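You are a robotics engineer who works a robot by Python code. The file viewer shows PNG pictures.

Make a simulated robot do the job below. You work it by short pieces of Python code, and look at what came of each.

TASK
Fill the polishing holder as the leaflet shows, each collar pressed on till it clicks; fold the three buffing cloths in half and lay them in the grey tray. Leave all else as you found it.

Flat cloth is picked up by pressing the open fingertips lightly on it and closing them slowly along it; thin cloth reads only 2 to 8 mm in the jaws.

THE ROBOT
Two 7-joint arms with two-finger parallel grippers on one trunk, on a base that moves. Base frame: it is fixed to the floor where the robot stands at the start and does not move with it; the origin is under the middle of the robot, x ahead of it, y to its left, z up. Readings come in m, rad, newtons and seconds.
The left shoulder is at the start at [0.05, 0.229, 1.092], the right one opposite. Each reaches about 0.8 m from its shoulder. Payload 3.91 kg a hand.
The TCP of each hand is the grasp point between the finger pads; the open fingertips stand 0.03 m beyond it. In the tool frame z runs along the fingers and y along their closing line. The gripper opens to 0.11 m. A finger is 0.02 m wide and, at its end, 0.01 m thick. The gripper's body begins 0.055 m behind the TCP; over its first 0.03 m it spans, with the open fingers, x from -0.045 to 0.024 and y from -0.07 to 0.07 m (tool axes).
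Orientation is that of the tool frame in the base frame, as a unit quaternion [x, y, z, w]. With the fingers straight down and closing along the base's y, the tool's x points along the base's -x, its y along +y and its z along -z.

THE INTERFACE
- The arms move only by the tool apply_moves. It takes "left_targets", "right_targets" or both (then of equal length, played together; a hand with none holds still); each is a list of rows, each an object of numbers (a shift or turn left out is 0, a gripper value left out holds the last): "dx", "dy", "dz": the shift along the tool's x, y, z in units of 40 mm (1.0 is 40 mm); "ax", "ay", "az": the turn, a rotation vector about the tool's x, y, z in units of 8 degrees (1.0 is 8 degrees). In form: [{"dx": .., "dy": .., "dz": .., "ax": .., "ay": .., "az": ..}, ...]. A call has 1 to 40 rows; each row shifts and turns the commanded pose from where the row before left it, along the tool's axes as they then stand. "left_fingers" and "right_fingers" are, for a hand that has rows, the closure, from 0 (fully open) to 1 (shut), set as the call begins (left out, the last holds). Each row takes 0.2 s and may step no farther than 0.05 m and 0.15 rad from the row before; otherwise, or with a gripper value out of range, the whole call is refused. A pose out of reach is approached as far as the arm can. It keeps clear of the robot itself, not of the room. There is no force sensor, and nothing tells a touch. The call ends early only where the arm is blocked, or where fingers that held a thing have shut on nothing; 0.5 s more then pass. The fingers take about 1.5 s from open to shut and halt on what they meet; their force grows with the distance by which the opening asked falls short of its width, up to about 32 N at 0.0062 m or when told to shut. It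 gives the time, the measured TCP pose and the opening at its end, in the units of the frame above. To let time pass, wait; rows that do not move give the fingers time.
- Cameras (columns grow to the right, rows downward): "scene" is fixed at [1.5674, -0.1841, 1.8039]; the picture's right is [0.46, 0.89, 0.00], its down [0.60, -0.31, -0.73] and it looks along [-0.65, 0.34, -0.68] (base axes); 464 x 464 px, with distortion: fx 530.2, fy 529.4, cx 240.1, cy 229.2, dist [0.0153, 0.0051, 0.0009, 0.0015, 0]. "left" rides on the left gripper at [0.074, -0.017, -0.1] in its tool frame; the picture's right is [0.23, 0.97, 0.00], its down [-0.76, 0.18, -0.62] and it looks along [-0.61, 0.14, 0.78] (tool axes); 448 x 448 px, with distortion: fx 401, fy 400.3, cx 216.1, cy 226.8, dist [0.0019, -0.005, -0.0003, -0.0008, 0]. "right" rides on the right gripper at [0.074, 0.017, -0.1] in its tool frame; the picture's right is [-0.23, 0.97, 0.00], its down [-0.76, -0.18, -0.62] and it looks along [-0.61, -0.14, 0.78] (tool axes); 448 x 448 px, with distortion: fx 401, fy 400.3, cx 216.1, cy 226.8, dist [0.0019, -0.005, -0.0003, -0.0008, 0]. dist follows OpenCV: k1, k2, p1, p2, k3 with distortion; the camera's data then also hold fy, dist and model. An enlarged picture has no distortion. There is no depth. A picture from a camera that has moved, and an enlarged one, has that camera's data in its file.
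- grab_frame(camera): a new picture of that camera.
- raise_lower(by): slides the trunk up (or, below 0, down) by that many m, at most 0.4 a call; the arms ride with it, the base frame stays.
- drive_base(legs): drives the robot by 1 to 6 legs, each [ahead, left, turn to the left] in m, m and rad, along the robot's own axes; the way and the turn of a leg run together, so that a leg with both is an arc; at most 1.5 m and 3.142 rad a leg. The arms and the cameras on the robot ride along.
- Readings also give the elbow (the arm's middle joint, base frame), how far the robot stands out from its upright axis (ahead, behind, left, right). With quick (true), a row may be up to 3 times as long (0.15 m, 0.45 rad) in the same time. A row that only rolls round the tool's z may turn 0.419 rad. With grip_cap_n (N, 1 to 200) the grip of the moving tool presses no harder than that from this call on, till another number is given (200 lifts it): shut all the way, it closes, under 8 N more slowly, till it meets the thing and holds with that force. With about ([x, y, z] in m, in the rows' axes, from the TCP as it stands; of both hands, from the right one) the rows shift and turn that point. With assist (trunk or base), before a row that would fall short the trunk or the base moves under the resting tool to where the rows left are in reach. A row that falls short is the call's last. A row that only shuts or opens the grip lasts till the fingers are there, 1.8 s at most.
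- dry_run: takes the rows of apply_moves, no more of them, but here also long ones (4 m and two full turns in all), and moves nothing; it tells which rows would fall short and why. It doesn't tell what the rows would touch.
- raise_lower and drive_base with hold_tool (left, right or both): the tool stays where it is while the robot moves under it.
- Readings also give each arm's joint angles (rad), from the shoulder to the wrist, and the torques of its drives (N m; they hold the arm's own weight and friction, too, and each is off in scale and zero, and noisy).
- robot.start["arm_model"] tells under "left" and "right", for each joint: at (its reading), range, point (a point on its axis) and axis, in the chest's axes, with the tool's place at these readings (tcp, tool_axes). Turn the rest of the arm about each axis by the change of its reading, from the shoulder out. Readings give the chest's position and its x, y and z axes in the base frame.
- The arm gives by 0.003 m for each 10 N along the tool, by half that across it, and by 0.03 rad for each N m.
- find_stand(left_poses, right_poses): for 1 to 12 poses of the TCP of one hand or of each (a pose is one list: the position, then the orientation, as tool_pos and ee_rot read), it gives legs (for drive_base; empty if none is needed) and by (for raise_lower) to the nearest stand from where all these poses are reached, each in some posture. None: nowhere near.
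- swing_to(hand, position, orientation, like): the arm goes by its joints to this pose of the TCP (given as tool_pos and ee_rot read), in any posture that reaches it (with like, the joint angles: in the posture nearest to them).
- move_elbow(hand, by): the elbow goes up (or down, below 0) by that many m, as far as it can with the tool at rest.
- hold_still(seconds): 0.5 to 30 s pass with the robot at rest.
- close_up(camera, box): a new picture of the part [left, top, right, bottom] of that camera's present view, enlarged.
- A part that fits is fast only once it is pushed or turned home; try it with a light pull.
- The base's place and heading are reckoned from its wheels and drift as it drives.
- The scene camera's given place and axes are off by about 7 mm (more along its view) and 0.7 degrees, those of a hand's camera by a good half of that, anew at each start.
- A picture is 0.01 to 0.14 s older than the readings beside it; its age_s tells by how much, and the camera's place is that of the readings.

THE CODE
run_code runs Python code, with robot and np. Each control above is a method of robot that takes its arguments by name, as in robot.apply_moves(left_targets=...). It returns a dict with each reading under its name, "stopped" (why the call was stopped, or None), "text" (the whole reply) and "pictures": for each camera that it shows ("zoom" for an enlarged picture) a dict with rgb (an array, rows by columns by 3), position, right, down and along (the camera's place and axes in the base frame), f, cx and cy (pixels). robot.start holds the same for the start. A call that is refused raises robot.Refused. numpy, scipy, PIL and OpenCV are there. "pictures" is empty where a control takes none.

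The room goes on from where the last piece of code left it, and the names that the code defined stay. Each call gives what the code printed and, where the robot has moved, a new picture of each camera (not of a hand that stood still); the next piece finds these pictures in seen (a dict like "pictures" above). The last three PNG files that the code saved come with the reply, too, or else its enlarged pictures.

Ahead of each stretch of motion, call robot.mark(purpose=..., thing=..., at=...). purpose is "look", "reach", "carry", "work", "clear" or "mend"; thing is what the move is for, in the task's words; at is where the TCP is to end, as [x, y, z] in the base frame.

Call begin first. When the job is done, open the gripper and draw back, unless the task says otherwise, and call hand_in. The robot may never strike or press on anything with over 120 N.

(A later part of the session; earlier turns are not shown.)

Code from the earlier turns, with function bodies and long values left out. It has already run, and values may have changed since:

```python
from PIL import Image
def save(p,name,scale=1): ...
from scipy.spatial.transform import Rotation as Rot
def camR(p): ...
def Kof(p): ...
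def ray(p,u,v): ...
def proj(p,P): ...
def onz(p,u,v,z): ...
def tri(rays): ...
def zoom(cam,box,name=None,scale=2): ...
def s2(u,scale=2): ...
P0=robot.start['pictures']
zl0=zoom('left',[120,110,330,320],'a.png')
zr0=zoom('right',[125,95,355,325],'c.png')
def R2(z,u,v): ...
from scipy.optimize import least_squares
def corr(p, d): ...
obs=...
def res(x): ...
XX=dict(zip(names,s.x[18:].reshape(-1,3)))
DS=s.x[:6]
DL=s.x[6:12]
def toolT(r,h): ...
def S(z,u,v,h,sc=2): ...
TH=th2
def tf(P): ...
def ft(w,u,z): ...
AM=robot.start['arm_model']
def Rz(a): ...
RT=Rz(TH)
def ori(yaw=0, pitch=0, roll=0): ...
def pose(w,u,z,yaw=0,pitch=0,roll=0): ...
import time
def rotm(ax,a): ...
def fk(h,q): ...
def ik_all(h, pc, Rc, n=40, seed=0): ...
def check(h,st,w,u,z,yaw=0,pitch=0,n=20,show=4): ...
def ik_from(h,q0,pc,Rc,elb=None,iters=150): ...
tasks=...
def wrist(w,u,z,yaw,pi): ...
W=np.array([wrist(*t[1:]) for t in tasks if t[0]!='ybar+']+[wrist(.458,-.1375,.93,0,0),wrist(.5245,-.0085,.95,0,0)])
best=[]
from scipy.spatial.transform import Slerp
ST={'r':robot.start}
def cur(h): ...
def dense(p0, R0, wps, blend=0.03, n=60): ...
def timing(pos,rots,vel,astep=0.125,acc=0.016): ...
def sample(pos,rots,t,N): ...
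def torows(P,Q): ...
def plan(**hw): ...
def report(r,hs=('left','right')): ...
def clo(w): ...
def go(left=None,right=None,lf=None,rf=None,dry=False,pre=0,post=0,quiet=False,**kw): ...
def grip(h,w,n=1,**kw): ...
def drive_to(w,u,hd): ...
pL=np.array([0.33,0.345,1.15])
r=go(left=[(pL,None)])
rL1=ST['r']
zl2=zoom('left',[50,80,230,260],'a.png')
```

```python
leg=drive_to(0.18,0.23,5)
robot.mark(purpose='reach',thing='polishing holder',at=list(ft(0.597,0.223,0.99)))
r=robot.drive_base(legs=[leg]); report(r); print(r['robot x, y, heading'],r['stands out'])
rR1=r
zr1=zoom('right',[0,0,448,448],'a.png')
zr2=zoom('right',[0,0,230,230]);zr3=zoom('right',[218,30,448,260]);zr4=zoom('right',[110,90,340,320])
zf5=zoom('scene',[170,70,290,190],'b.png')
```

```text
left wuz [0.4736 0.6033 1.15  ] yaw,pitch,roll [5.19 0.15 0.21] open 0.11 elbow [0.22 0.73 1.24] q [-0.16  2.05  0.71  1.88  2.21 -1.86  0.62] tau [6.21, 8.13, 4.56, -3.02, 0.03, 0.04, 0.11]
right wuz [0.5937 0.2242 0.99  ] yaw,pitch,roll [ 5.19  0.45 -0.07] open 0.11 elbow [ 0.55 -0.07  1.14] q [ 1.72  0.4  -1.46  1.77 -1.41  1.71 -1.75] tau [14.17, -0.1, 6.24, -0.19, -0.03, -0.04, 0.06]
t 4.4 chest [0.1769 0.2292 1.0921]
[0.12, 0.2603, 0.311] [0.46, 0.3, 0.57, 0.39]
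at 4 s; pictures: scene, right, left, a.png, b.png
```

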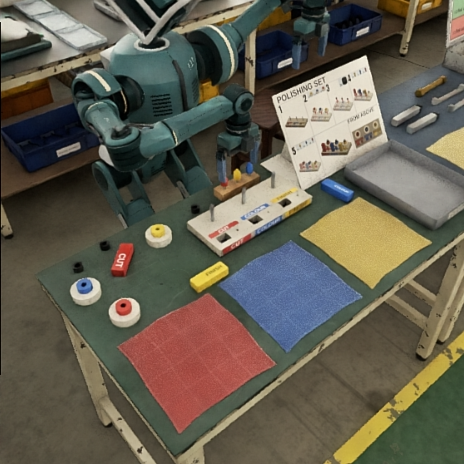

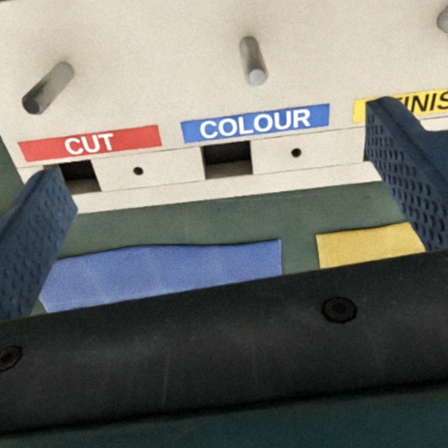

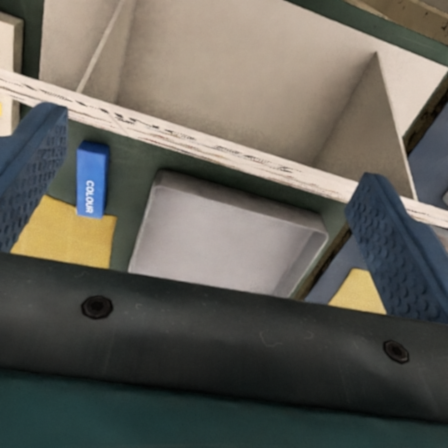

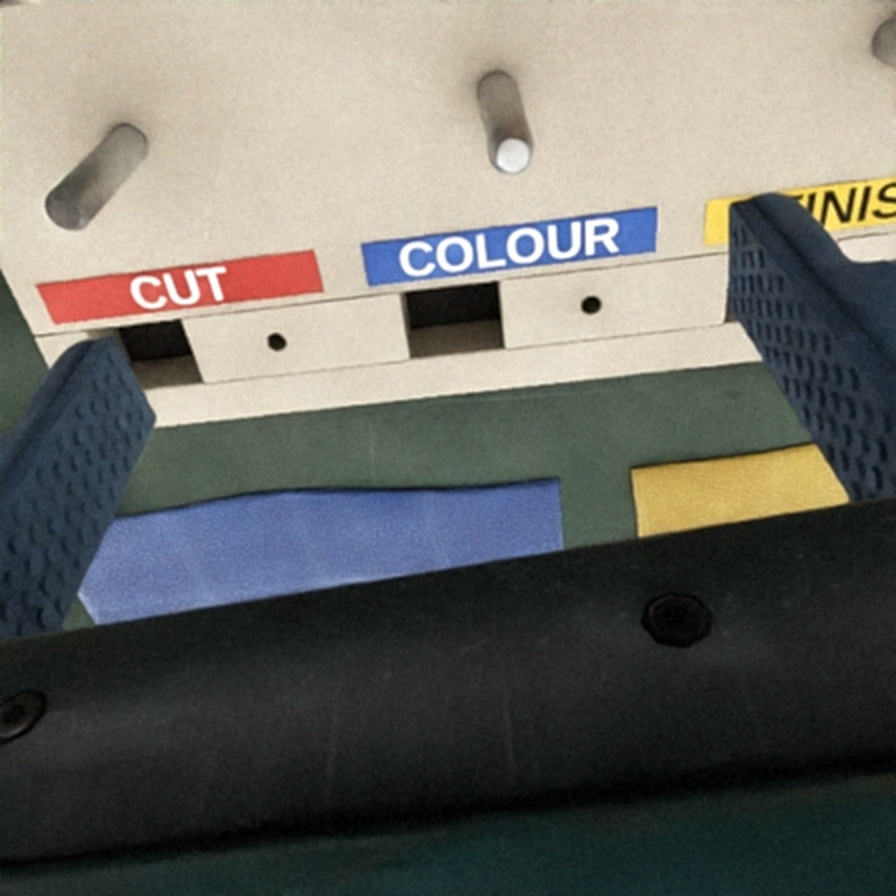

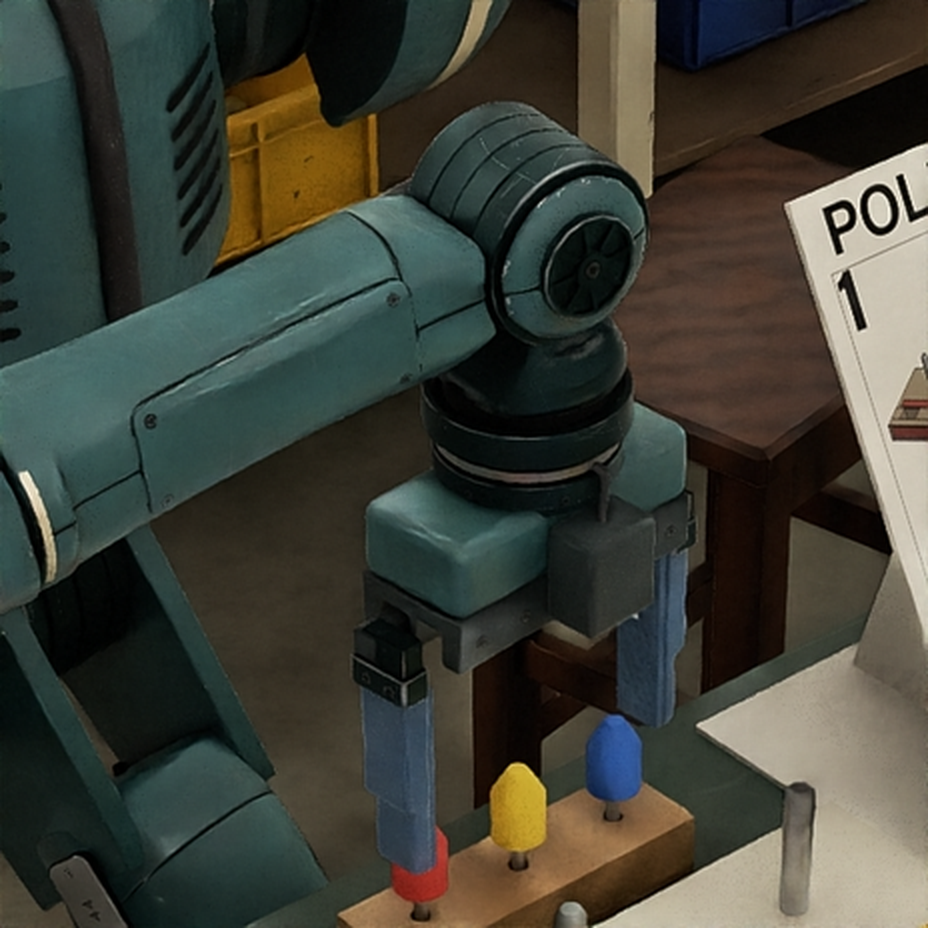

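```python
from scipy.ndimage import gaussian_filter, map_coordinates
from PIL import ImageDraw
class Cam:
    def __init__(s,z=None,**k):
        if z is not None:
            s.p=RT.T@np.array(z['position']); s.R=RT.T@camR(z); s.f=z['f']; s.c=np.array([z['cx'],z['cy']]); s.img=z['rgb']; s.cache={}
        s.__dict__.update(k)
    def at(s,p,Rm): c=Cam(); c.__dict__.update(s.__dict__); c.p=p; c.R=Rm; return c
    def moved(s,d): return s.at(s.p+d[:3],Rot.from_rotvec(d[3:6]).as_matrix()@s.R)
    def proj(s,X):
        q=(np.asarray(X,float)-s.p)@s.R; return q[...,:2]/q[...,2:]*s.f+s.c
    def ray(s,u,v,sc=2):
        d=s.R@np.array([(s2(u,sc)-s.c[0])/s.f,(s2(v,sc)-s.c[1])/s.f,1]); return s.p,d/np.linalg.norm(d)
    def onz(s,u,v,z,sc=2):
        o,d=s.ray(u,v,sc); return o+d*(z-o[2])/d[2]
    def sm(s,sig):
        if sig not in s.cache: s.cache[sig]=gaussian_filter(s.img.astype(float),(sig,sig,0))
        return s.cache[sig]
def seg(A,B,n,m=0.12):
    A=np.array(A,float);B=np.array(B,float); t=np.linspace(m,1-m,n)[:,None]; return A+(B-A)*t,np.tile((B-A)/np.linalg.norm(B-A),(n,1))
def circ(C,r,n,a0=0,a1=2*np.pi,Rm=np.eye(3)):
    a=a0+(a1-a0)*(np.arange(n)+0.5)/n; return np.array(C)+r*np.c_[np.cos(a),np.sin(a),0*a]@Rm.T,np.c_[-np.sin(a),np.cos(a),0*a]@Rm.T
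def cylsil(C,r,z0,z1,cp,n,ax=np.array([0,0,1.])):
    # silhouettes of a cylinder; tangents run so that the normal points outward
    C=np.array(C,float); v=cp-C; v=v-ax*(v@ax); D=np.linalg.norm(v); v/=D; t=np.cross(ax,v); k=min(r/D,0.999); out=[]
    for sg in (1,-1):
        B=C+r*(k*v+sg*np.sqrt(1-k*k)*t); out.append(seg(B+ax*z0,B+ax*z1,n,0) if sg>0 else seg(B+ax*z1,B+ax*z0,n,0))
    return np.vstack([o[0] for o in out]),np.vstack([o[1] for o in out])
def rect(a0,a1,b0,b1,z,na,nb):
    c=[(a0,b0,z),(a1,b0,z),(a1,b1,z),(a0,b1,z)]; o=[seg(c[i],c[(i+1)%4],na if i%2==0 else nb) for i in range(4)]
    return np.vstack([x[0] for x in o]),np.vstack([x[1] for x in o])
HP=dict(P=0.1147,la0=0.0415,la1=0.057,lb=0.0492,pa0=0.0627,pa1=0.0897,pb0=-0.0405,pb1=-0.005,ha=0.076,hb=0.027,hr=0.0036,oa0=-0.041,oa1=0.108,ob=0.173,pr=0.0059,ph=0.0567,ptr=0.004)
HO=np.array([0.5873,0.2462,0.8333,0.0])
def holder(hp,ho,cp,parts=('lab','pk','hole','out','pin')):
    Rh=Rz(ho[3]); cl=Rh.T@(cp-ho[:3]); E={}
    for k in (0,1,2):
        b=(k-1)*hp['P']
        if 'lab' in parts: E['lab%d'%k]=rect(hp['la0'],hp['la1'],b-hp['lb'],b+hp['lb'],0,3,12)
        if 'pk' in parts: E['pk%d'%k]=rect(hp['pa0'],hp['pa1'],b+hp['pb0'],b+hp['pb1'],0,4,4)
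        if 'hole' in parts: E['hole%d'%k]=circ((hp['ha'],b+hp['hb'],0),hp['hr'],10)
        if 'pin' in parts: E['pin%d'%k]=cylsil((0,b,0),hp['pr'],0.004,hp['ph']-0.012,cl,6)
    if 'out' in parts: E['out']=rect(hp['oa0'],hp['oa1'],-hp['ob'],hp['ob'],0,10,24)
    return {k:(X@Rh.T+ho[:3],T@Rh.T) for k,(X,T) in E.items()}
def flat(E): return np.vstack([v[0] for v in E.values()]),np.vstack([v[1] for v in E.values()]),np.array(sum([[k]*len(v[0]) for k,v in E.items()],[]))
def search(cam,X,T,rad,sig=1.0,thr=3.0):
    uv=cam.proj(X); t=cam.proj(X+1e-4*T)-uv; t/=np.linalg.norm(t,axis=1,keepdims=True); n=np.c_[-t[:,1],t[:,0]]
    s=np.arange(-rad-1,rad+1.01,0.5); im=cam.sm(sig); prof=0
    for o in (-1.5,0,1.5):
        pts=uv[:,None]+n[:,None]*s[None,:,None]+o*t[:,None]
        prof=prof+np.stack([map_coordinates(im[...,c],[pts[...,1],pts[...,0]],order=1,mode='nearest') for c in range(3)],-1)/3
    g=np.linalg.norm(prof[:,2:]-prof[:,:-2],axis=-1); ss=s[1:-1]
    i=np.argmax(g*np.exp(-0.5*(ss/(rad*1.0))**2),axis=1); ar=np.arange(len(X))
    for _ in range(3):
        i=np.clip(i,1,len(ss)-2); i=i+np.where(g[ar,i+1]>g[ar,i],1,np.where(g[ar,i-1]>g[ar,i],-1,0))
    ok=(i>0)&(i<len(ss)-1); i=np.clip(i,1,len(ss)-2)
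    a,b,c=g[ar,i-1],g[ar,i],g[ar,i+1]; off=ss[i]+0.5*np.clip(0.5*(a-c)/np.minimum(a-2*b+c,-1e-6),-1,1)
    H,W_=cam.img.shape[:2]; ok&=(b>thr)&(uv[:,0]>rad+2)&(uv[:,0]<W_-rad-3)&(uv[:,1]>rad+2)&(uv[:,1]<H-rad-3)
    pa=prof[ar,np.clip(i+1-6,0,len(s)-1)]; pb=prof[ar,np.clip(i+1+6,0,len(s)-1)]
    return uv+n*off[:,None],n,ok,pa,pb
def creamy(c): return (c.min(1)>105)&((c.max(1)-c.min(1))<0.27*c.max(1))
def overlay(cam,Es,name,pts=None,scale=2,crop=None):
    im=Image.fromarray(cam.img.astype(np.uint8)); im=im.resize((im.width*scale,im.height*scale),Image.BICUBIC); d=ImageDraw.Draw(im)
    for X in Es:
        for u,v in (cam.proj(np.atleast_2d(X))+0.5)*scale-0.5: d.ellipse([u-1.2,v-1.2,u+1.2,v+1.2],fill=(0,255,0))
    if pts is not None:
        for u,v in (pts+0.5)*scale-0.5: d.ellipse([u-1,v-1,u+1,v+1],fill=(255,0,255))
    if crop: im=im.crop(crop)
    if name: im.save(name)
    return im
def holder_obs(cam,rad,hp=None,ho=None,parts=('lab','pk','hole','out','pin')):
    hp=hp or HP; ho=HO if ho is None else ho
    X,T,K=flat(holder(hp,ho,cam.p,parts)); q,n,ok,pa,pb=search(cam,X,T,rad)
    # seen from above, curves run anticlockwise; n then points outward in the picture
    for i,k in enumerate(K):
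        if k=='out': ok[i]&=creamy(pa[i:i+1])[0]
        elif k.startswith('pin'): ok[i]&=creamy(pa[i:i+1])[0]|creamy(pb[i:i+1])[0]
        else: ok[i]&=creamy(pb[i:i+1])[0]
    return q,n,ok
def feat(name,hp=None,ho=None):
    hp=hp or HP; ho=HO if ho is None else ho; kind,k=name.split(':'); b=(int(k)-1)*hp['P']
    L={'la':(hp['la0'],b-hp['lb'],0),'lb':(hp['la0'],b+hp['lb'],0),'lc':(hp['la1'],b+hp['lb'],0),'ld':(hp['la1'],b-hp['lb'],0),'hole':(hp['ha'],b+hp['hb'],0),'top':(0,b,hp['ph']),'base':(0,b,0),'pk':((hp['pa0']+hp['pa1'])/2,b+(hp['pb0']+hp['pb1'])/2,0)}[kind]
    return Rz(ho[3])@np.array(L)+ho[:3]
def pnp_clicks(cam,cl,sp=0.01,sr=0.015):
    s=least_squares(lambda d:np.r_[np.concatenate([cam.moved(d).proj(feat(k))-s2(np.array(v,float)) for k,v in cl.items()]),d[:3]/sp,d[3:]/sr],np.zeros(6),x_scale=0.001); return cam.moved(s.x),s.x
def pnp(cam,rads=(8,4,2.5),sp=0.005,sr=0.008,parts=('lab','pk','hole','out','pin'),verbose=True):
    d=np.zeros(6)
    for rad in rads:
        c=cam.moved(d); q,n,ok=holder_obs(c,rad,parts=parts); X,_,_=flat(holder(HP,HO,c.p,parts))
        def f(d):
            r=np.sum((cam.moved(d).proj(X[ok])-q[ok])*n[ok],1); k=max(0.5,rad/4); r=np.sign(r)*k*np.sqrt(np.log1p((r/k)**2))
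            return np.r_[r/0.7,d[:3]/sp,d[3:]/sr]
        d=least_squares(f,d,x_scale=0.001).x
    r=np.sum((cam.moved(d).proj(X[ok])-q[ok])*n[ok],1)
    if verbose: print('pnp',ok.sum(),'inl',(abs(r)<1).sum(),'med',np.round(np.median(abs(r)),2),d)
    return cam.moved(d),d
cR1,d=pnp_clicks(Cam(zr1),{'la:0':(37,285),'lb:0':(315,250),'lc:0':(324,291),'ld:0':(54,324),'la:1':(361,244),'lb:1':(657,206),'lc:1':(657,251),'hole:0':(277,341),'hole:1':(591,304),'top:1':(513,155),'top:0':(63,212)}); print(d)
cR1,d=pnp(cR1,rads=(4,2.5))
q,n,ok=holder_obs(cR1,2.5); overlay(cR1,[flat(holder(HP,HO,cR1.p))[0]],'a.png',q[ok])
```

```text
[ 0.0028 -0.0012 -0.0028  0.0045  0.0089  0.0056]
pnp 165 inl 121 med 0.51 [-0.0042  0.0006 -0.0018 -0.0014 -0.0178 -0.0013]
at 4 s; pictures: a.png
```

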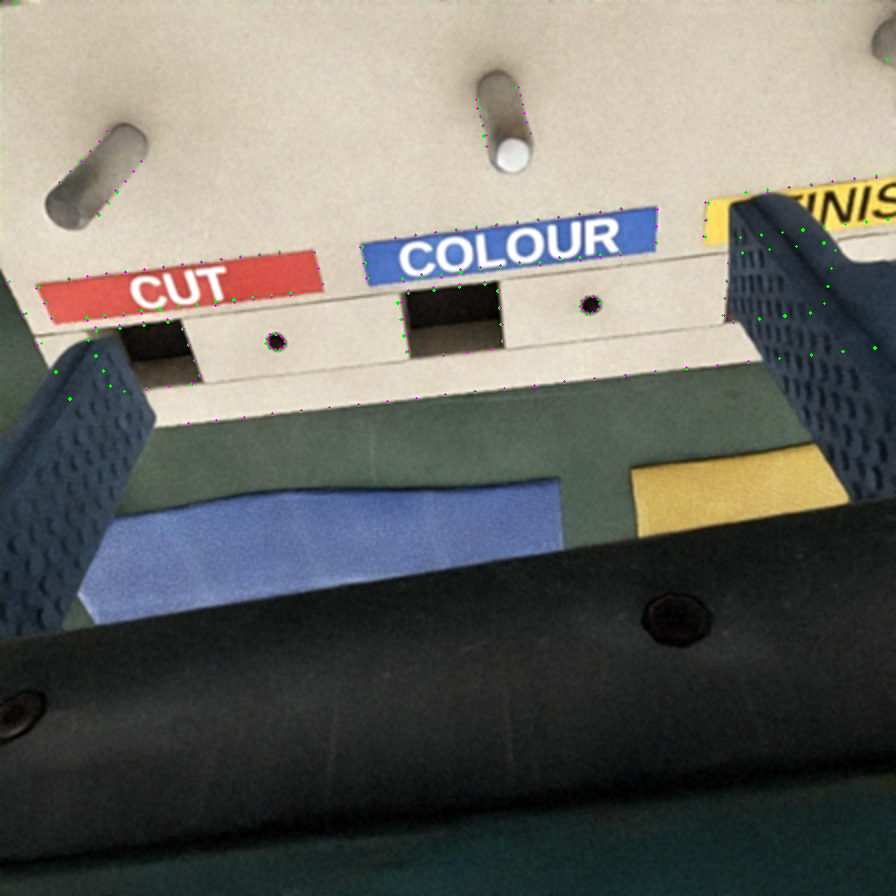

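```python
def told(r,h): p,Rm=toolT(r,h); return RT.T@p,RT.T@Rm
HE={}
for h,lst in (('left',[(zl0,robot.start),(zl2,rL1)]),('right',[(zr0,robot.start),(zr1,rR1)])):
    for z,r in lst:
        c=Cam(z); p,Rm=told(r,h); print(h,Rm.T@(c.p-p),(Rm.T@c.R).T.ravel())
def mount(sg,a=np.radians(13.2),b=np.radians(38.65)):
    Rb=Rz(sg*a); along=np.array([-np.sin(b),0,np.cos(b)]); right=np.array([0,1,0.]); down=np.cross(along,right)
    return Rb@np.array([0.076,0,-0.1]),Rb@np.array([right,down,along]).T
for h,sg in (('left',-1),('right',1)): HE[h]=mount(sg); print(HE[h][0],HE[h][1].T.ravel())
def tool_of(cam,h):
    Rt=cam.R@HE[h][1].T; return cam.p-Rt@HE[h][0],Rt
def chain(cam,h,he,arm,base):
    pt,Rt=tool_of(cam,h); pt=pt+arm[:3]; Rt=Rot.from_rotvec(arm[3:]).as_matrix()@Rt
    Rb=Rz(base[2]); c0=np.array([0.18,0.23,0]); pt=Rb@(pt-c0)+c0+np.r_[base[:2],0]; Rt=Rb@Rt
    return cam.at(pt+Rt@(HE[h][0]+he[:3]),Rt@Rot.from_rotvec(he[3:]).as_matrix()@HE[h][1]),pt,Rt
CS={n:Cam(globals()[n]) for n in 'zs1 zs2 zs3 zs4 zs5 zs6 zf1 zf2 zf5 zl0 zl1 zf3 zl2 zl3 zr0 zf4 zr1 zr2 zr3 zr4 zc zt zlf'.split()}
grp={n:'S' for n in CS}; grp.update(zl0='L0',zl1='L0',zf3='L0',zl2='L1',zl3='L1',zr0='R0',zf4='R0',zr1='R1',zr2='R1',zr3='R1',zr4='R1')
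hk=list(HP); hk_free=[k for k in hk if k not in('ptr',)]
ptobs=[(k,[n for n in CS if globals()[n] is z][0],u,v) for k,z,u,v in obs if k in('collarL','collarA','collarB','cut1','cut2','cut3','cut4','block a','block b','bh1','bh2','bh3','redpt tip')]
ptobs+=[('collarL','zl2',283,136),('block a','zl2',665,63),('block b','zl2',670,253),('redpt tip','zl2',774,252),('yeltip','zl3',382,268),('yeltip','zs5',422,258),('bluetip','zl3',631,272),('bluetip','zs5',589,174)]
pn=sorted(set(o[0] for o in ptobs)); PX={k:tf(XX[k]) for k in pn if k in XX}; PX['yeltip']=np.array([.4955,.2985,.878]); PX['bluetip']=np.array([.4955,.3475,.878])
topobs=[(0,'zs3',394,240),(1,'zs3',788,32),(1,'zs4',47,342),(2,'zs4',414,148),(0,'zl2',247,653),(1,'zl2',760,660),(2,'zl3',637,675),(1,'zr1',513,155),(0,'zr1',63,212),(1,'zl0',833,746)]
fobs=[('L0','zf3',1,-1,135,212),('L0','zf3',1,1,727,346),('L0','zf3',-1,1,687,420),('R1','zr1',1,-1,118,337),('R1','zr1',-1,-1,157,422),('R1','zr1',1,1,731,203),('R1','zr1',-1,1,727,313),
 ('L0','zf1',-1,-1,296,905),('L0','zf1',-1,1,729,787),('L0','zf1',1,1,693,750),('R0','zf2',-1,-1,269,795),('R0','zf2',-1,1,757,651),('R1','zf5',-1,-1,437,864),('R1','zf5',-1,1,654,728),('R1','zf5',1,1,617,703)]
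sobs=[('L0','zf3',-1,195,613),('L0','zf3',1,791,703),('R1','zr1',1,677,619),('R1','zr1',-1,17,714)]
def unpack(x):
    o={}; i=0
    for k,n in (('S',6),('heL',6),('heR',6),('aL0',6),('aL1',6),('aR',6),('base',3),('ho',4),('hp',len(hk_free)),('fin',3),('scr',3),('pts',3*len(pn))): o[k]=x[i:i+n]; i+=n
    return o
rep={'L0':'zl0','L1':'zl2','R0':'zr0','R1':'zr1'}
def cams(o):
    G={}; Tl={}
    for g,n in rep.items():
        h='left' if g[0]=='L' else 'right'
        c,pt,Rt=chain(CS[n],h,o['he'+g[0]],o['aR'] if h=='right' else o['a'+g],o['base'] if g=='R1' else np.zeros(3)); G[g]=c; Tl[g]=(pt,Rt)
    G['S']=CS['zs1'].moved(o['S'])
    return {n:CS[n].at(G[grp[n]].p,G[grp[n]].R) for n in CS},Tl
def getH(o): hp=dict(HP); hp.update(zip(hk_free,o['hp'])); return hp,o['ho']
x=np.r_[RT.T@DS[:3],RT.T@DS[3:],np.zeros(33),HO,[HP[k] for k in hk_free],[0.01,0.055,0.03],[0.024,0.024,-0.063],np.array([PX[k] for k in pn]).ravel()]
edge_imgs=['zs3','zs4','zl0','zl2','zl3','zr2','zr3','zr4']
EO={}
cc,_=cams(unpack(x))
init={'zs3':cc['zs3'],'zs4':cc['zs4'],'zl0':Cam(corr(zl0,DL))}
c2,_=pnp_clicks(Cam(zl2),{'la:0':(136,652),'lb:0':(518,656),'lc:0':(521,704),'ld:0':(146,700),'hole:0':(446,753),'hole:1':(871,759),'top:1':(760,660),'top:0':(247,653)})
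init['zl2']=c2; init['zl3']=CS['zl3'].at(c2.p,c2.R)
for n in ('zr2','zr3','zr4'): init[n]=CS[n].at(cR1.p,cR1.R)
for n in edge_imgs:
    c,_=pnp(init[n],rads=(6,4)); EO[n]=holder_obs(c,4)
def resid(x,k=1.0,split=False):
    o=unpack(x); cc,Tl=cams(o); hp,ho=getH(o); R_={}; X=dict(zip(pn,o['pts'].reshape(-1,3)))
    for n in edge_imgs:
        q,nn,ok=EO[n]; Xh=flat(holder(hp,ho,cc[n].p))[0]; r=np.sum((cc[n].proj(Xh[ok])-q[ok])*nn[ok],1); R_[n]=np.sign(r)*k*np.sqrt(np.log1p((r/k)**2))/0.8
    R_['pts']=np.concatenate([cc[n].proj(X[kk])-s2(np.array([u,v],float)) for kk,n,u,v in ptobs])/0.8
    R_['top']=np.concatenate([cc[n].proj(feat('top:%d'%kk,hp,ho))-s2(np.array([u,v],float)) for kk,n,u,v in topobs])/0.7
    R_['fin']=np.concatenate([cc[n].proj(Tl[g][0]+Tl[g][1]@(o['fin']*[sx,sy,1]))-s2(np.array([u,v],float)) for g,n,sx,sy,u,v in fobs])/1.5
    R_['scr']=np.concatenate([cc[n].proj(Tl[g][0]+Tl[g][1]@(o['scr']*[1,sy,1]))-s2(np.array([u,v],float)) for g,n,sy,u,v in sobs])/1.0
    pr=[o['S'][:3]/0.005,o['S'][3:]/0.008,o['base']/[0.01,0.01,0.02],(o['fin']-[0.01,0.055,0.03])/[0.0005,0.0003,0.0007],(o['scr']-[0.024,0.024,-0.063])/[0.002,0.01,0.01],(o['hp']-[HP[k] for k in hk_free])/0.005]
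    for kk in ('heL','heR'): pr+=[o[kk][:3]/0.003,o[kk][3:]/0.005]
    for kk in ('aL0','aL1','aR'): pr+=[o[kk][:3]/0.002,o[kk][3:]/0.004]
    pr+=[(o['aL0']-o['aL1'])/np.r_[[0.001]*3,[0.003]*3]]
    for g_ in (['collarL','collarA','collarB'],['cut1','cut2','cut3','cut4'],['block a','block b','bh1','bh2','bh3'],['redpt tip','yeltip','bluetip']):
        zz=np.array([X[kk][2] for kk in g_]); pr.append((zz-zz.mean())/0.0004)
    R_['prior']=np.concatenate(pr)
    return R_ if split else np.concatenate(list(R_.values()))
t0=time.time()
x=least_squares(resid,x,x_scale=0.001,kwargs=dict(k=10.),max_nfev=12).x
for it in range(2):
    o=unpack(x); cc,_=cams(o); hp,ho=getH(o)
    for n in edge_imgs: EO[n]=holder_obs(cc[n],3,hp,ho)
    x=least_squares(resid,x,x_scale=0.001,kwargs=dict(k=1.),max_nfev=12).x
o=unpack(x); print(time.time()-t0)
for k,v in o.items():
    if k not in('pts','hp'): print(k,v)
print({k:round(v,5) for k,v in zip(hk_free,o['hp'])}); print(dict(zip(pn,o['pts'].reshape(-1,3))))
for k,v in resid(x,split=True).items(): print(k,len(v),np.sqrt(np.mean(v**2)).round(2))
print(resid(x,split=True)['fin'],resid(x,split=True)['top'])
```

```text
left [ 0.0735 -0.017  -0.0995] [ 0.2282  0.9736  0.0009 -0.762   0.1792 -0.6223 -0.606   0.1413  0.7828]
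left [ 0.0735 -0.0172 -0.0994] [ 0.2284  0.9736  0.001  -0.7614  0.1793 -0.623  -0.6067  0.1415  0.7822]
right [ 0.0734  0.0184 -0.1009] [-0.2249  0.9744  0.0012 -0.7626 -0.1753 -0.6227 -0.6065 -0.141   0.7825]
right [ 0.073   0.0182 -0.1012] [-0.2252  0.9743  0.002  -0.7627 -0.175  -0.6227 -0.6063 -0.1418  0.7825]
[ 0.074  -0.0174 -0.1   ] [ 0.2284  0.9736  0.     -0.7603  0.1783 -0.6246 -0.6081  0.1426  0.781 ]
[ 0.074   0.0174 -0.1   ] [-0.2284  0.9736  0.     -0.7603 -0.1783 -0.6246 -0.6081 -0.1426  0.781 ]
pnp 126 inl 101 med 0.54 [-0.0066 -0.001  -0.0046  0.0019 -0.0012 -0.0025]
pnp 156 inl 143 med 0.34 [-0.0076 -0.0029  0.0022  0.0018 -0.0052 -0.0024]
pnp 98 inl 71 med 0.62 [ 0.0005 -0.0013  0.      0.0056  0.     -0.0012]
pnp 155 inl 109 med 0.61 [-0.0038  0.001  -0.0036 -0.0033 -0.0107  0.0001]
pnp 152 inl 126 med 0.5 [-0.0022  0.0037  0.0015 -0.0094 -0.002   0.0001]
pnp 90 inl 56 med 0.6 [-0.0034  0.0011 -0.0048 -0.0049 -0.0187 -0.0049]
pnp 73 inl 58 med 0.26 [-0.001   0.0012  0.003  -0.0057  0.0024 -0.0037]
pnp 85 inl 64 med 0.3 [-0.0028 -0.0008 -0.0015  0.0007 -0.0109  0.0011]
28.083160161972046
S [-0.0025 -0.0004  0.0092  0.0033  0.0051 -0.0065]
heL [-0.0001 -0.001  -0.0025  0.0012 -0.0014 -0.0054]
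heR [-0.0048  0.0007  0.0013 -0.004   0.0059 -0.0051]
aL0 [-0.0001 -0.0004  0.0003 -0.0027  0.002   0.0015]
aL1 [ 0.0005 -0.0007 -0.0013 -0.0006  0.0018  0.0024]
aR [ 0.0001  0.0011 -0.0005  0.0032 -0.0001  0.0002]
base [-0.0005 -0.0009  0.0021]
ho [0.59   0.2496 0.8331 0.0004]
fin [0.0098 0.0552 0.0302]
scr [ 0.0239  0.0248 -0.0629]
{'P': np.float64(0.115), 'la0': np.float64(0.04157), 'la1': np.float64(0.05795), 'lb': np.float64(0.04973), 'pa0': np.float64(0.06165), 'pa1': np.float64(0.08926), 'pb0': np.float64(-0.03965), 'pb1': np.float64(-0.00406), 'ha': np.float64(0.07561), 'hb': np.float64(0.02776), 'hr': np.float64(0.00354), 'oa0': np.float64(-0.0416), 'oa1': np.float64(0.10733), 'ob': np.float64(0.17447), 'pr': np.float64(0.00587), 'ph': np.float64(0.0572)}
{'bh1': array([0.498 , 0.2527, 0.8314]), 'bh2': array([0.4981, 0.3024, 0.8315]), 'bh3': array([0.4983, 0.3517, 0.8315]), 'block a': array([0.4765, 0.2282, 0.8312]), 'block b': array([0.5197, 0.2281, 0.8315]), 'bluetip': array([0.498 , 0.3518, 0.8779]), 'collarA': array([ 0.4623, -0.136 ,  0.8202]), 'collarB': array([ 0.4899, -0.2306,  0.8202]), 'collarL': array([0.4983, 0.1417, 0.82  ]), 'cut1': array([ 0.4996, -0.1056,  0.8287]), 'cut2': array([ 0.5224, -0.0835,  0.8286]), 'cut3': array([ 0.5914, -0.1525,  0.8287]), 'cut4': array([ 0.568 , -0.1752,  0.8289]), 'redpt tip': array([0.4978, 0.2525, 0.8778]), 'yeltip': array([0.4979, 0.3017, 0.8779])}
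zs3 129 0.76
zs4 165 0.79
zl0 102 0.51
zl2 163 0.51
zl3 154 0.53
zr2 93 0.33
zr3 82 0.45
zr4 91 0.3
pts 76 0.42
top 20 0.87
fin 30 0.68
scr 8 0.31
prior 82 0.51
[ 0.6964  0.5485  0.3443 -0.5846 -0.9052  1.484  -1.2944 -0.1338  1.0129 -0.2995 -0.4651  0.6368  0.8075 -1.2817  0.5192 -0.3399 -0.8173  0.0165  0.3223
 -0.3625  0.3753 -0.329   0.4373 -0.4077 -0.1382  0.0361  0.7275  0.1604 -0.3415  1.1616] [-1.3515  1.3608 -0.2127  0.577   0.073  -0.1373  0.4515 -0.3254  1.0906 -0.0756  0.4913 -0.3822 -1.1547  0.607  -0.1456  0.4109  0.8638  2.1853  0.922
  0.9148]
at 4 s; pictures: none, as the robot has not moved
```

```python
CAL=o; HP,HO=getH(o); HO=HO.copy(); PX=dict(zip(pn,o['pts'].reshape(-1,3)))
ARM={'right':o['aR'].copy(),'left':o['aL1'].copy()}; BASE=o['base'].copy()
def scam(box): return Cam(zoom('scene',box)).moved(CAL['S'])
S0=Cam(dict(P0['scene'])).moved(CAL['S'])
def sbox(X,half=39):
    u,v=S0.proj(X); u=int(np.clip(round(u),half,464-half)); v=int(np.clip(round(v),half,464-half)); return [u-half,v-half,u+half,v+half]
def sview(X,half=39): return scam(sbox(X,half))
def hview(h,box=(0,0,448,448)):
    c,pt,Rt=chain(Cam(zoom(h,box)),h,CAL['he'+h[0].upper()],ARM[h],BASE); return c
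def true_tool(c,h):
    he=CAL['he'+h[0].upper()]; Rt=c.R@(Rot.from_rotvec(he[3:]).as_matrix()@HE[h][1]).T; return c.p-Rt@(HE[h][0]+he[:3]),Rt
def fit_model(fn,p0,cams_,rads=(6,3,2),prior=None,thr=3.0,verbose=True):
    # fn(p,cam)->dict of curves; fit p to edges in the given cameras
    p=np.array(p0,float); p0=p.copy(); prior=np.full(len(p),0.01) if prior is None else np.array(prior,float)
    for rad in rads:
        O=[]
        for c in cams_:
            X,T,K=flat(fn(p,c)); q,n,ok,_,_=search(c,X,T,rad,thr=thr); O.append((q,n,ok))
        def f(p,raw=False):
            r=np.concatenate([np.sum((c.proj(flat(fn(p,c))[0][ok])-q[ok])*n[ok],1) for c,(q,n,ok) in zip(cams_,O)])
            if raw: return r
            k=max(0.6,rad/4); return np.r_[np.sign(r)*k*np.sqrt(np.log1p((r/k)**2))/0.7,(p-p0)/prior]
        p=least_squares(f,p,x_scale=0.001).x
    r=f(p,True)
    if verbose: print('fit',len(r),'inl',(abs(r)<1).sum(),'med',np.round(np.median(abs(r)),2),p)
    return p
def az(C,cp): return np.arctan2(cp[1]-C[1],cp[0]-C[0])
def wheel_full(p,c):
    w,u,z,R1,h1,R2_,h2,r=p; a=az(p,c.p)
    return {'bot':circ((w,u,z),R1,20,a-1.3,a+1.3),'top':circ((w,u,z+h1),R1,36,a-2.5,a+2.5),'hubb':circ((w,u,z+h1),R2_,12,a-1.3,a+1.3),'hub':circ((w,u,z+h2),R2_,24),'hole':circ((w,u,z+h2),r,14)}
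def collar_full(p,c):
    w,u,z,R1,h1,r=p; a=az(p,c.p)
    return {'bot':circ((w,u,z),R1,12,a-1.3,a+1.3),'top':circ((w,u,z+h1),R1,24),'hole':circ((w,u,z+h1),r,14),'sil':cylsil((w,u,z),R1,0.003,h1-0.003,c.p,4)}
cz2=CS['zs2'].moved(CAL['S']); WH={}; ims=[]
for n,(u,v) in {'y':(665,208),'b':(209,551),'r':(452,682)}.items():
    X=cz2.onz(u,v,0.842); c=sview(X)
    p=fit_model(wheel_full,[X[0],X[1],0.802,0.036,0.023,0.019,0.04,0.0065],[c],rads=(12,6,3),prior=[.01,.01,.0001,.01,.01,.01,.01,.01]); WH[n]=p
    ims.append(overlay(c,[flat(wheel_full(p,c))[0]],None,scale=1))
X=PX['collarL']; c=sview(X); ccs,_=cams(CAL)
p=fit_model(collar_full,[X[0],X[1],0.802,0.013,0.018,0.006],[c,ccs['zl0'],ccs['zl2']],thr=1.5); ims.append(overlay(c,[flat(collar_full(p,c))[0]],None,scale=1))
p=fit_model(collar_full,[*PX['collarA'][:2],0.802,0.013,0.018,0.006],[sview(PX['collarA']),ccs['zr0']],thr=1.5)
p=fit_model(collar_full,[*PX['collarB'][:2],0.802,0.013,0.018,0.006],[sview(PX['collarB']),ccs['zr0']],thr=1.5)
def tile(ims,name,cols=2):
    w,h=max(i.width for i in ims),max(i.height for i in ims); rows=(len(ims)+cols-1)//cols; o_=Image.new('RGB',(w*cols,h*rows))
    for k,i in enumerate(ims): o_.paste(i,((k%cols)*w,(k//cols)*h))
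    o_.save(name)
tile(ims,'a.png')
c=hview('right'); c2,d=pnp(c); print(true_tool(c,'right')[0],true_tool(c2,'right')[0],told(ST['r'],'right')[0])
```

```text
fit 105 inl 101 med 0.11 [ 0.5264 -0.0051  0.802   0.0357  0.0217  0.0189  0.0376  0.0065]
fit 106 inl 101 med 0.11 [ 0.5774 -0.2552  0.802   0.0357  0.0217  0.0188  0.0375  0.0065]
fit 106 inl 102 med 0.11 [ 0.6968 -0.2167  0.802   0.0357  0.0216  0.0188  0.0375  0.0064]
fit 174 inl 166 med 0.24 [0.4985 0.1416 0.8039 0.0128 0.0158 0.0061]
fit 116 inl 110 med 0.17 [ 0.4625 -0.1363  0.8042  0.0129  0.0157  0.0062]
fit 116 inl 113 med 0.12 [ 0.4901 -0.2312  0.8041  0.0129  0.0159  0.0062]
pnp 169 inl 163 med 0.17 [-0.0004 -0.0001 -0.0003  0.0008 -0.0019  0.0007]
[0.5939 0.2263 0.9906] [0.5937 0.2263 0.9904] [0.5937 0.2242 0.99  ]
at 4 s; pictures: a.png
```

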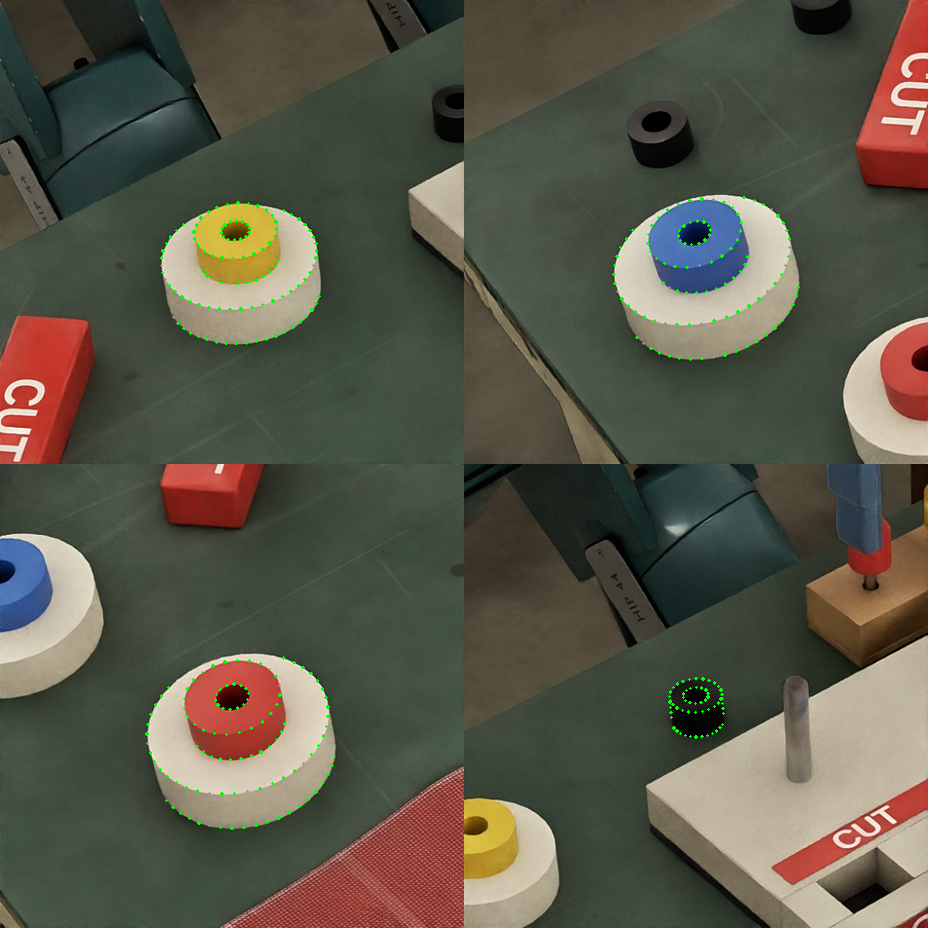

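```python
ZT=0.804
for n in WH:
    X=WH[n][:3].copy(); o_,d_=S0.p,X-S0.p; X=o_+d_*(ZT-o_[2])/d_[2]; WH[n]=X
print(WH)
OFF={'right':np.array([0,0.002,0.0005]),'left':np.array([0,0.0,0.0])}
def W(h,w,u,z,yaw=None,pitch=0,v=None,b=0.04,roll=0):
    return (RT@(np.array([w,u,z],float)-OFF[h]),None if yaw is None else ori(yaw,pitch,roll),v,b)
def R_(*a,**k): return W('right',*a,**k)
def L_(*a,**k): return W('left',*a,**k)
def mark(purpose,thing,wp): robot.mark(purpose=purpose,thing=thing,at=[float(v) for v in wp[0]])
w,u,_=WH['y']; ZG=0.8595
wps=[R_(w,u,0.945,10,b=0.06),R_(w,u,ZG,10,v=0.025)]
go(right=wps,dry=True)
mark('reach','yellow polishing wheel',wps[-1]); go(right=wps,rf=0.066)
WD=(0.0358,0.0218,0.0189,0.0377,0.0065)
def wheel_m(p,c,parts=('top','hub','hole','bot','hubb')):
    E=wheel_full([*p[:3],*WD],c); return {k:E[k] for k in parts}
c=hview('right'); p=fit_model(lambda p,c:wheel_m(p,c,('hub','hole')),WH['y'],[c],rads=(14,6,3),prior=[.01,.01,.002])
print('tool',true_tool(c,'right')[0]); overlay(c,[flat(wheel_m(p,c))[0]],'a.png')
```

```text
{'y': array([ 0.5283, -0.0061,  0.804 ]), 'b': array([ 0.5792, -0.2557,  0.804 ]), 'r': array([ 0.6984, -0.2173,  0.804 ])}
11 every row is in reach
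right wuz [ 0.5288 -0.0082  0.8591] yaw,pitch,roll [ 9.84 -0.    0.  ] open 0.0662 elbow [ 0.39 -0.27  1.07] q [ 1.41  1.26 -1.57  2.31 -1.7   1.5  -2.17] tau [8.11, 1.33, 5.02, 1.66, 0.02, 0.0, 0.07]
t 6.9 chest [0.1772 0.2298 1.092 ]
fit 38 inl 37 med 0.14 [ 0.5269 -0.0082  0.8007]
tool [ 0.5293 -0.0062  0.8595]
at 7 s; pictures: scene, right, a.png
```

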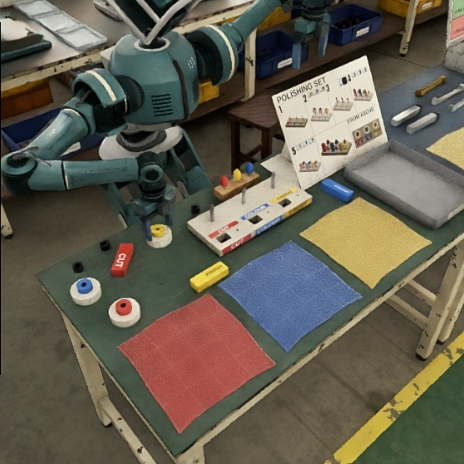

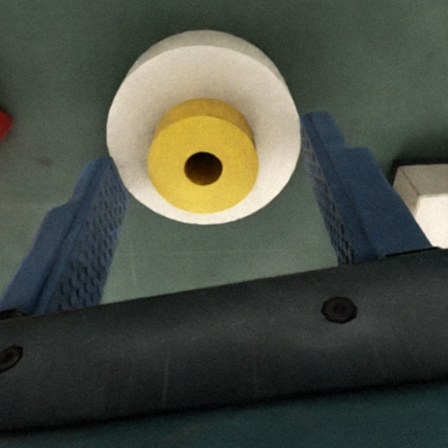

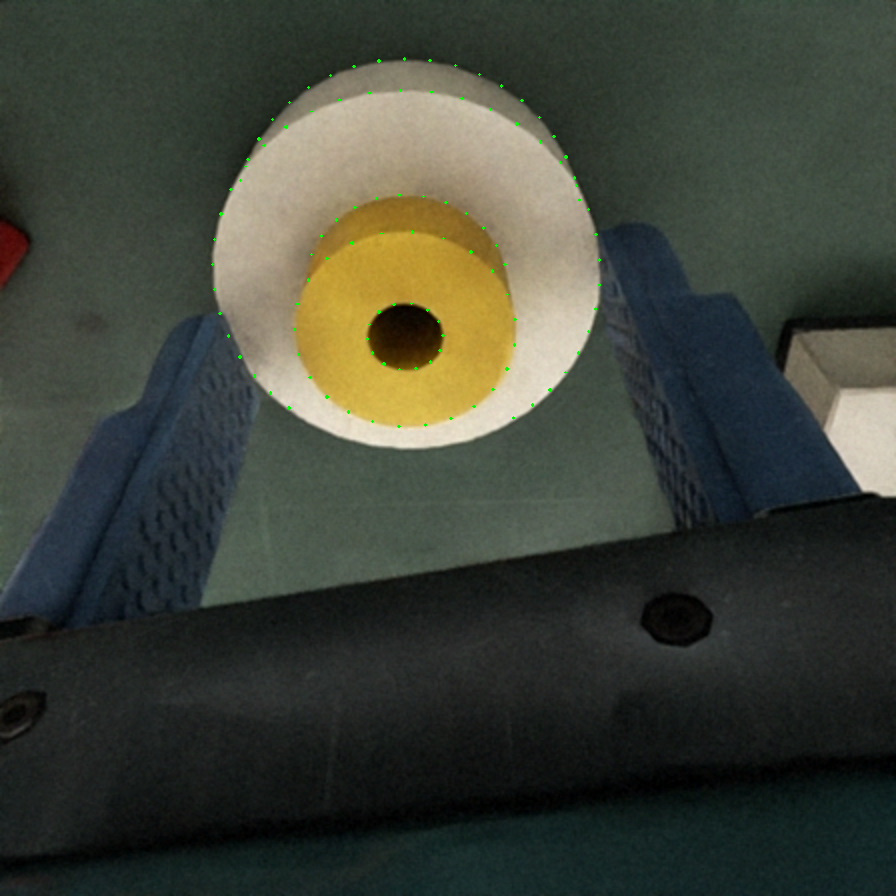

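```python
def rel(h,dw=0,du=0,dz=0,v=None,b=0.0):
    p,Rm=cur(h); return (p+RT@np.array([dw,du,dz]),None,v,b)
p=fit_model(wheel_m,p,[c],rads=(3,2),prior=[.01,.01,.005]); tt=true_tool(c,'right')[0]
d=p-tt; print(d)
wp=rel('right',d[0],d[1],d[2]+0.055)
mark('reach','yellow polishing wheel',wp); go(right=[wp],rf=0.0,grip_cap_n=20,post=3)
c=hview('right'); p=fit_model(wheel_m,p,[c],rads=(6,3,2),prior=[.01,.01,.005]); tt,Rt=true_tool(c,'right'); INH=Rt.T@(p-tt); print('in hand',INH,p-tt)
s=sview(WH['y']); ps=fit_model(lambda p,c:wheel_m(p,c,('top','bot')),WH['y'],[s],rads=(6,3),prior=[.01,.01,.0001])
tile([overlay(c,[flat(wheel_m(p,c))[0]],None,scale=1),overlay(s,[flat(wheel_m(ps,s))[0]],None,scale=1)],'a.png')
```

```text
fit 105 inl 101 med 0.24 [ 0.5271 -0.0082  0.8005]
[-0.0023 -0.002  -0.059 ]
right wuz [ 0.5266 -0.0099  0.8555] yaw,pitch,roll [ 9.98 -0.    0.  ] open 0.0374 elbow [ 0.38 -0.27  1.07] q [ 1.4   1.27 -1.57  2.31 -1.71  1.49 -2.18] tau [7.95, 1.19, 5.34, 1.49, 0.07, 0.07, 0.03]
t 8.1 chest [0.1771 0.2299 1.0919]
fit 96 inl 87 med 0.23 [ 0.5274 -0.0083  0.8006]
in hand [-0.0001 -0.0005  0.0552] [ 0.     -0.0003 -0.0552]
fit 54 inl 51 med 0.27 [ 0.5282 -0.0062  0.804 ]
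at 8 s; pictures: scene, right, a.png
```

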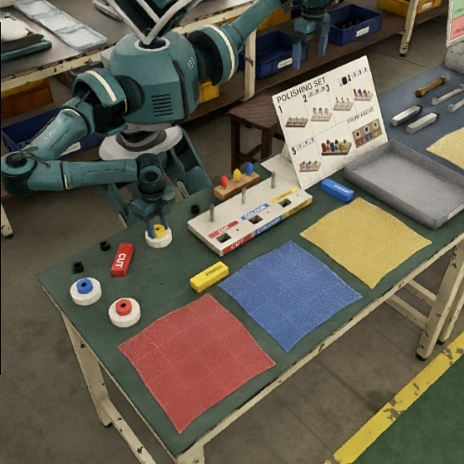

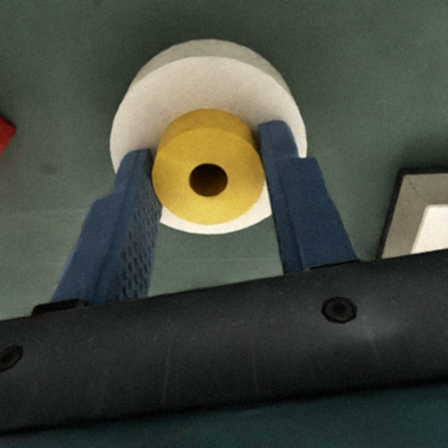

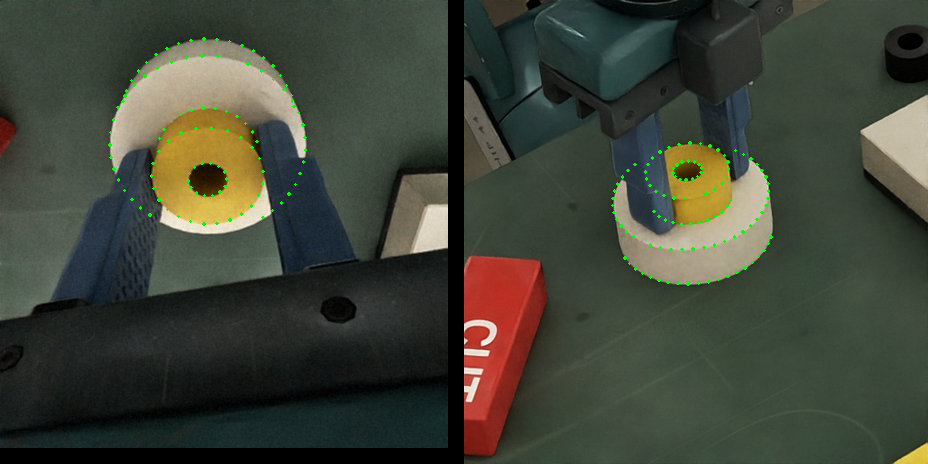

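```python
def pin(k): return feat('top:%d'%k)
def carry_wheel(k,yaw,name):
    P=pin(k); p,_=told(ST['r'],'right')
    wps=[rel('right',dz=0.972-p[2],b=0.06),R_(P[0],P[1],0.972,yaw,b=0.03),R_(P[0],P[1],0.953,yaw,v=0.015)]
    mark('carry',name,wps[-1]); go(right=wps)
def align_wheel(k):
    c0=hview('right'); c,d=pnp(c0,rads=(10,5,2.5)); tt,Rt=true_tool(c,'right'); X0=tt+Rt@INH
    s=sview(pin(k)+[0,0,0.0]); 
    ph=fit_model(wheel_m,X0,[c],rads=(4,2),prior=[.01,.01,.005])
    pb=fit_model(lambda p,cc:wheel_m(p,cc,('top','bot')) if cc is s else wheel_m(p,cc),ph,[c,s],rads=(8,4,2),prior=[.01,.01,.005])
    print('true-told',tt-told(ST['r'],'right')[0],'wheel-pin hand',ph-pin(k),'both',pb-pin(k))
    tile([overlay(c,[flat(wheel_m(pb,c))[0],flat(holder(HP,HO,c.p))[0]],None,scale=1),overlay(s,[flat(wheel_m(pb,s))[0],flat(holder(HP,HO,s.p))[0]],None,scale=1)],'a.png')
    return pb-pin(k),c,s
carry_wheel(2,12,'yellow polishing wheel')
e,c,s=align_wheel(2)
```

```text
right wuz [0.589  0.3633 0.9518] yaw,pitch,roll [11.84  0.09 -0.14] open 0.0371 elbow [0.55 0.07 1.12] q [ 1.66 -0.04 -1.51  1.38 -1.5   1.64 -1.83] tau [14.9, 0.25, 6.22, -0.42, -0.04, -0.01, 0.01]
t 11.5 chest [0.1774 0.2297 1.0927]
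pnp 63 inl 57 med 0.21 [-0.0003 -0.     -0.     -0.0026 -0.0022 -0.0035]
fit 94 inl 84 med 0.23 [0.5892 0.3646 0.897 ]
fit 141 inl 116 med 0.52 [0.5887 0.3645 0.8982]
true-told [-0.0001  0.0016  0.0005] wheel-pin hand [-0.0008 -0.0001  0.0067] both [-0.0013 -0.0001  0.0079]
at 12 s; pictures: scene, right, a.png
```

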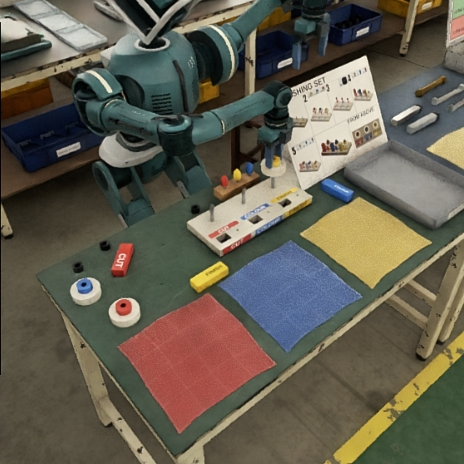

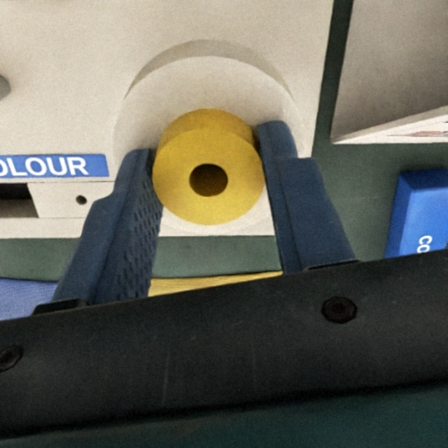

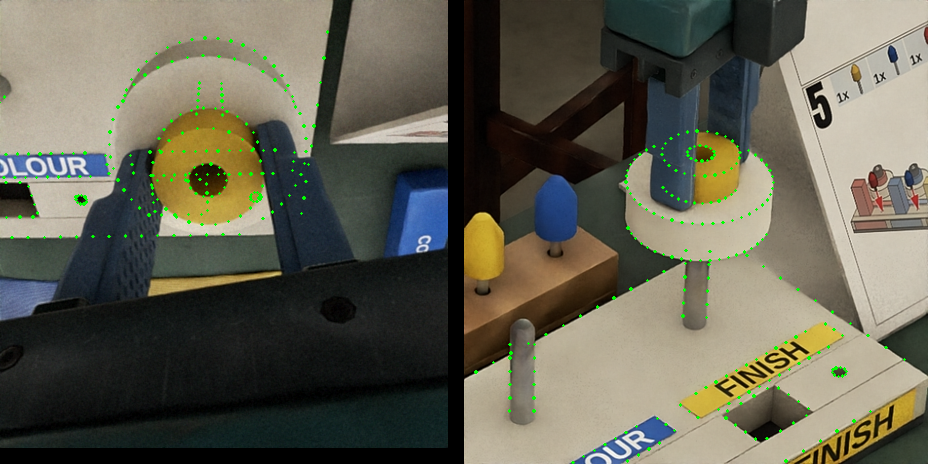

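```python
def lower_wheel(e,k,name):
    wps=[rel('right',-e[0],-e[1],-(e[2]-0.003),v=0.005),rel('right',-e[0],-e[1],-(e[2]+0.008),v=0.006),rel('right',-e[0],-e[1],-(e[2]+HP['ph']-0.0007),v=0.014)]
    mark('carry',name,wps[-1]); go(right=wps)
    c0=hview('right'); c,d=pnp(c0,rads=(10,5,2.5)); tt,Rt=true_tool(c,'right'); s=sview(pin(k))
    pb=fit_model(lambda p,cc:wheel_m(p,cc,('top','bot')) if cc is s else wheel_m(p,cc),tt+Rt@INH,[c,s],rads=(8,4,2),prior=[.01,.01,.005])
    print('wheel-base',pb-feat('base:%d'%k),'in hand',Rt.T@(pb-tt))
    tile([overlay(c,[flat(wheel_m(pb,c))[0]],None,scale=1),overlay(s,[flat(holder(HP,HO,s.p,('lab','out')))[0]],None,scale=1)],'a.png')
lower_wheel(np.array([-0.0010,-0.0001,0.0072]),2,'yellow polishing wheel')
```

```text
right wuz [0.5905 0.3635 0.8884] yaw,pitch,roll [11.84 -0.    0.  ] open 0.0371 elbow [0.55 0.07 1.09] q [ 1.55 -0.03 -1.6   1.39 -1.58  1.54 -1.83] tau [14.82, -0.43, 5.84, 0.2, -0.15, 0.14, 0.09]
t 13.3 chest [0.1774 0.2297 1.0927]
pnp 63 inl 61 med 0.17 [ 0.0005 -0.0004  0.0012 -0.0031  0.0018 -0.0031]
fit 142 inl 90 med 0.84 [0.5902 0.3642 0.8358]
wheel-base [ 0.0003 -0.0004  0.0027] in hand [ 0.0004 -0.0004  0.0537]
at 13 s; pictures: scene, right, a.png
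```

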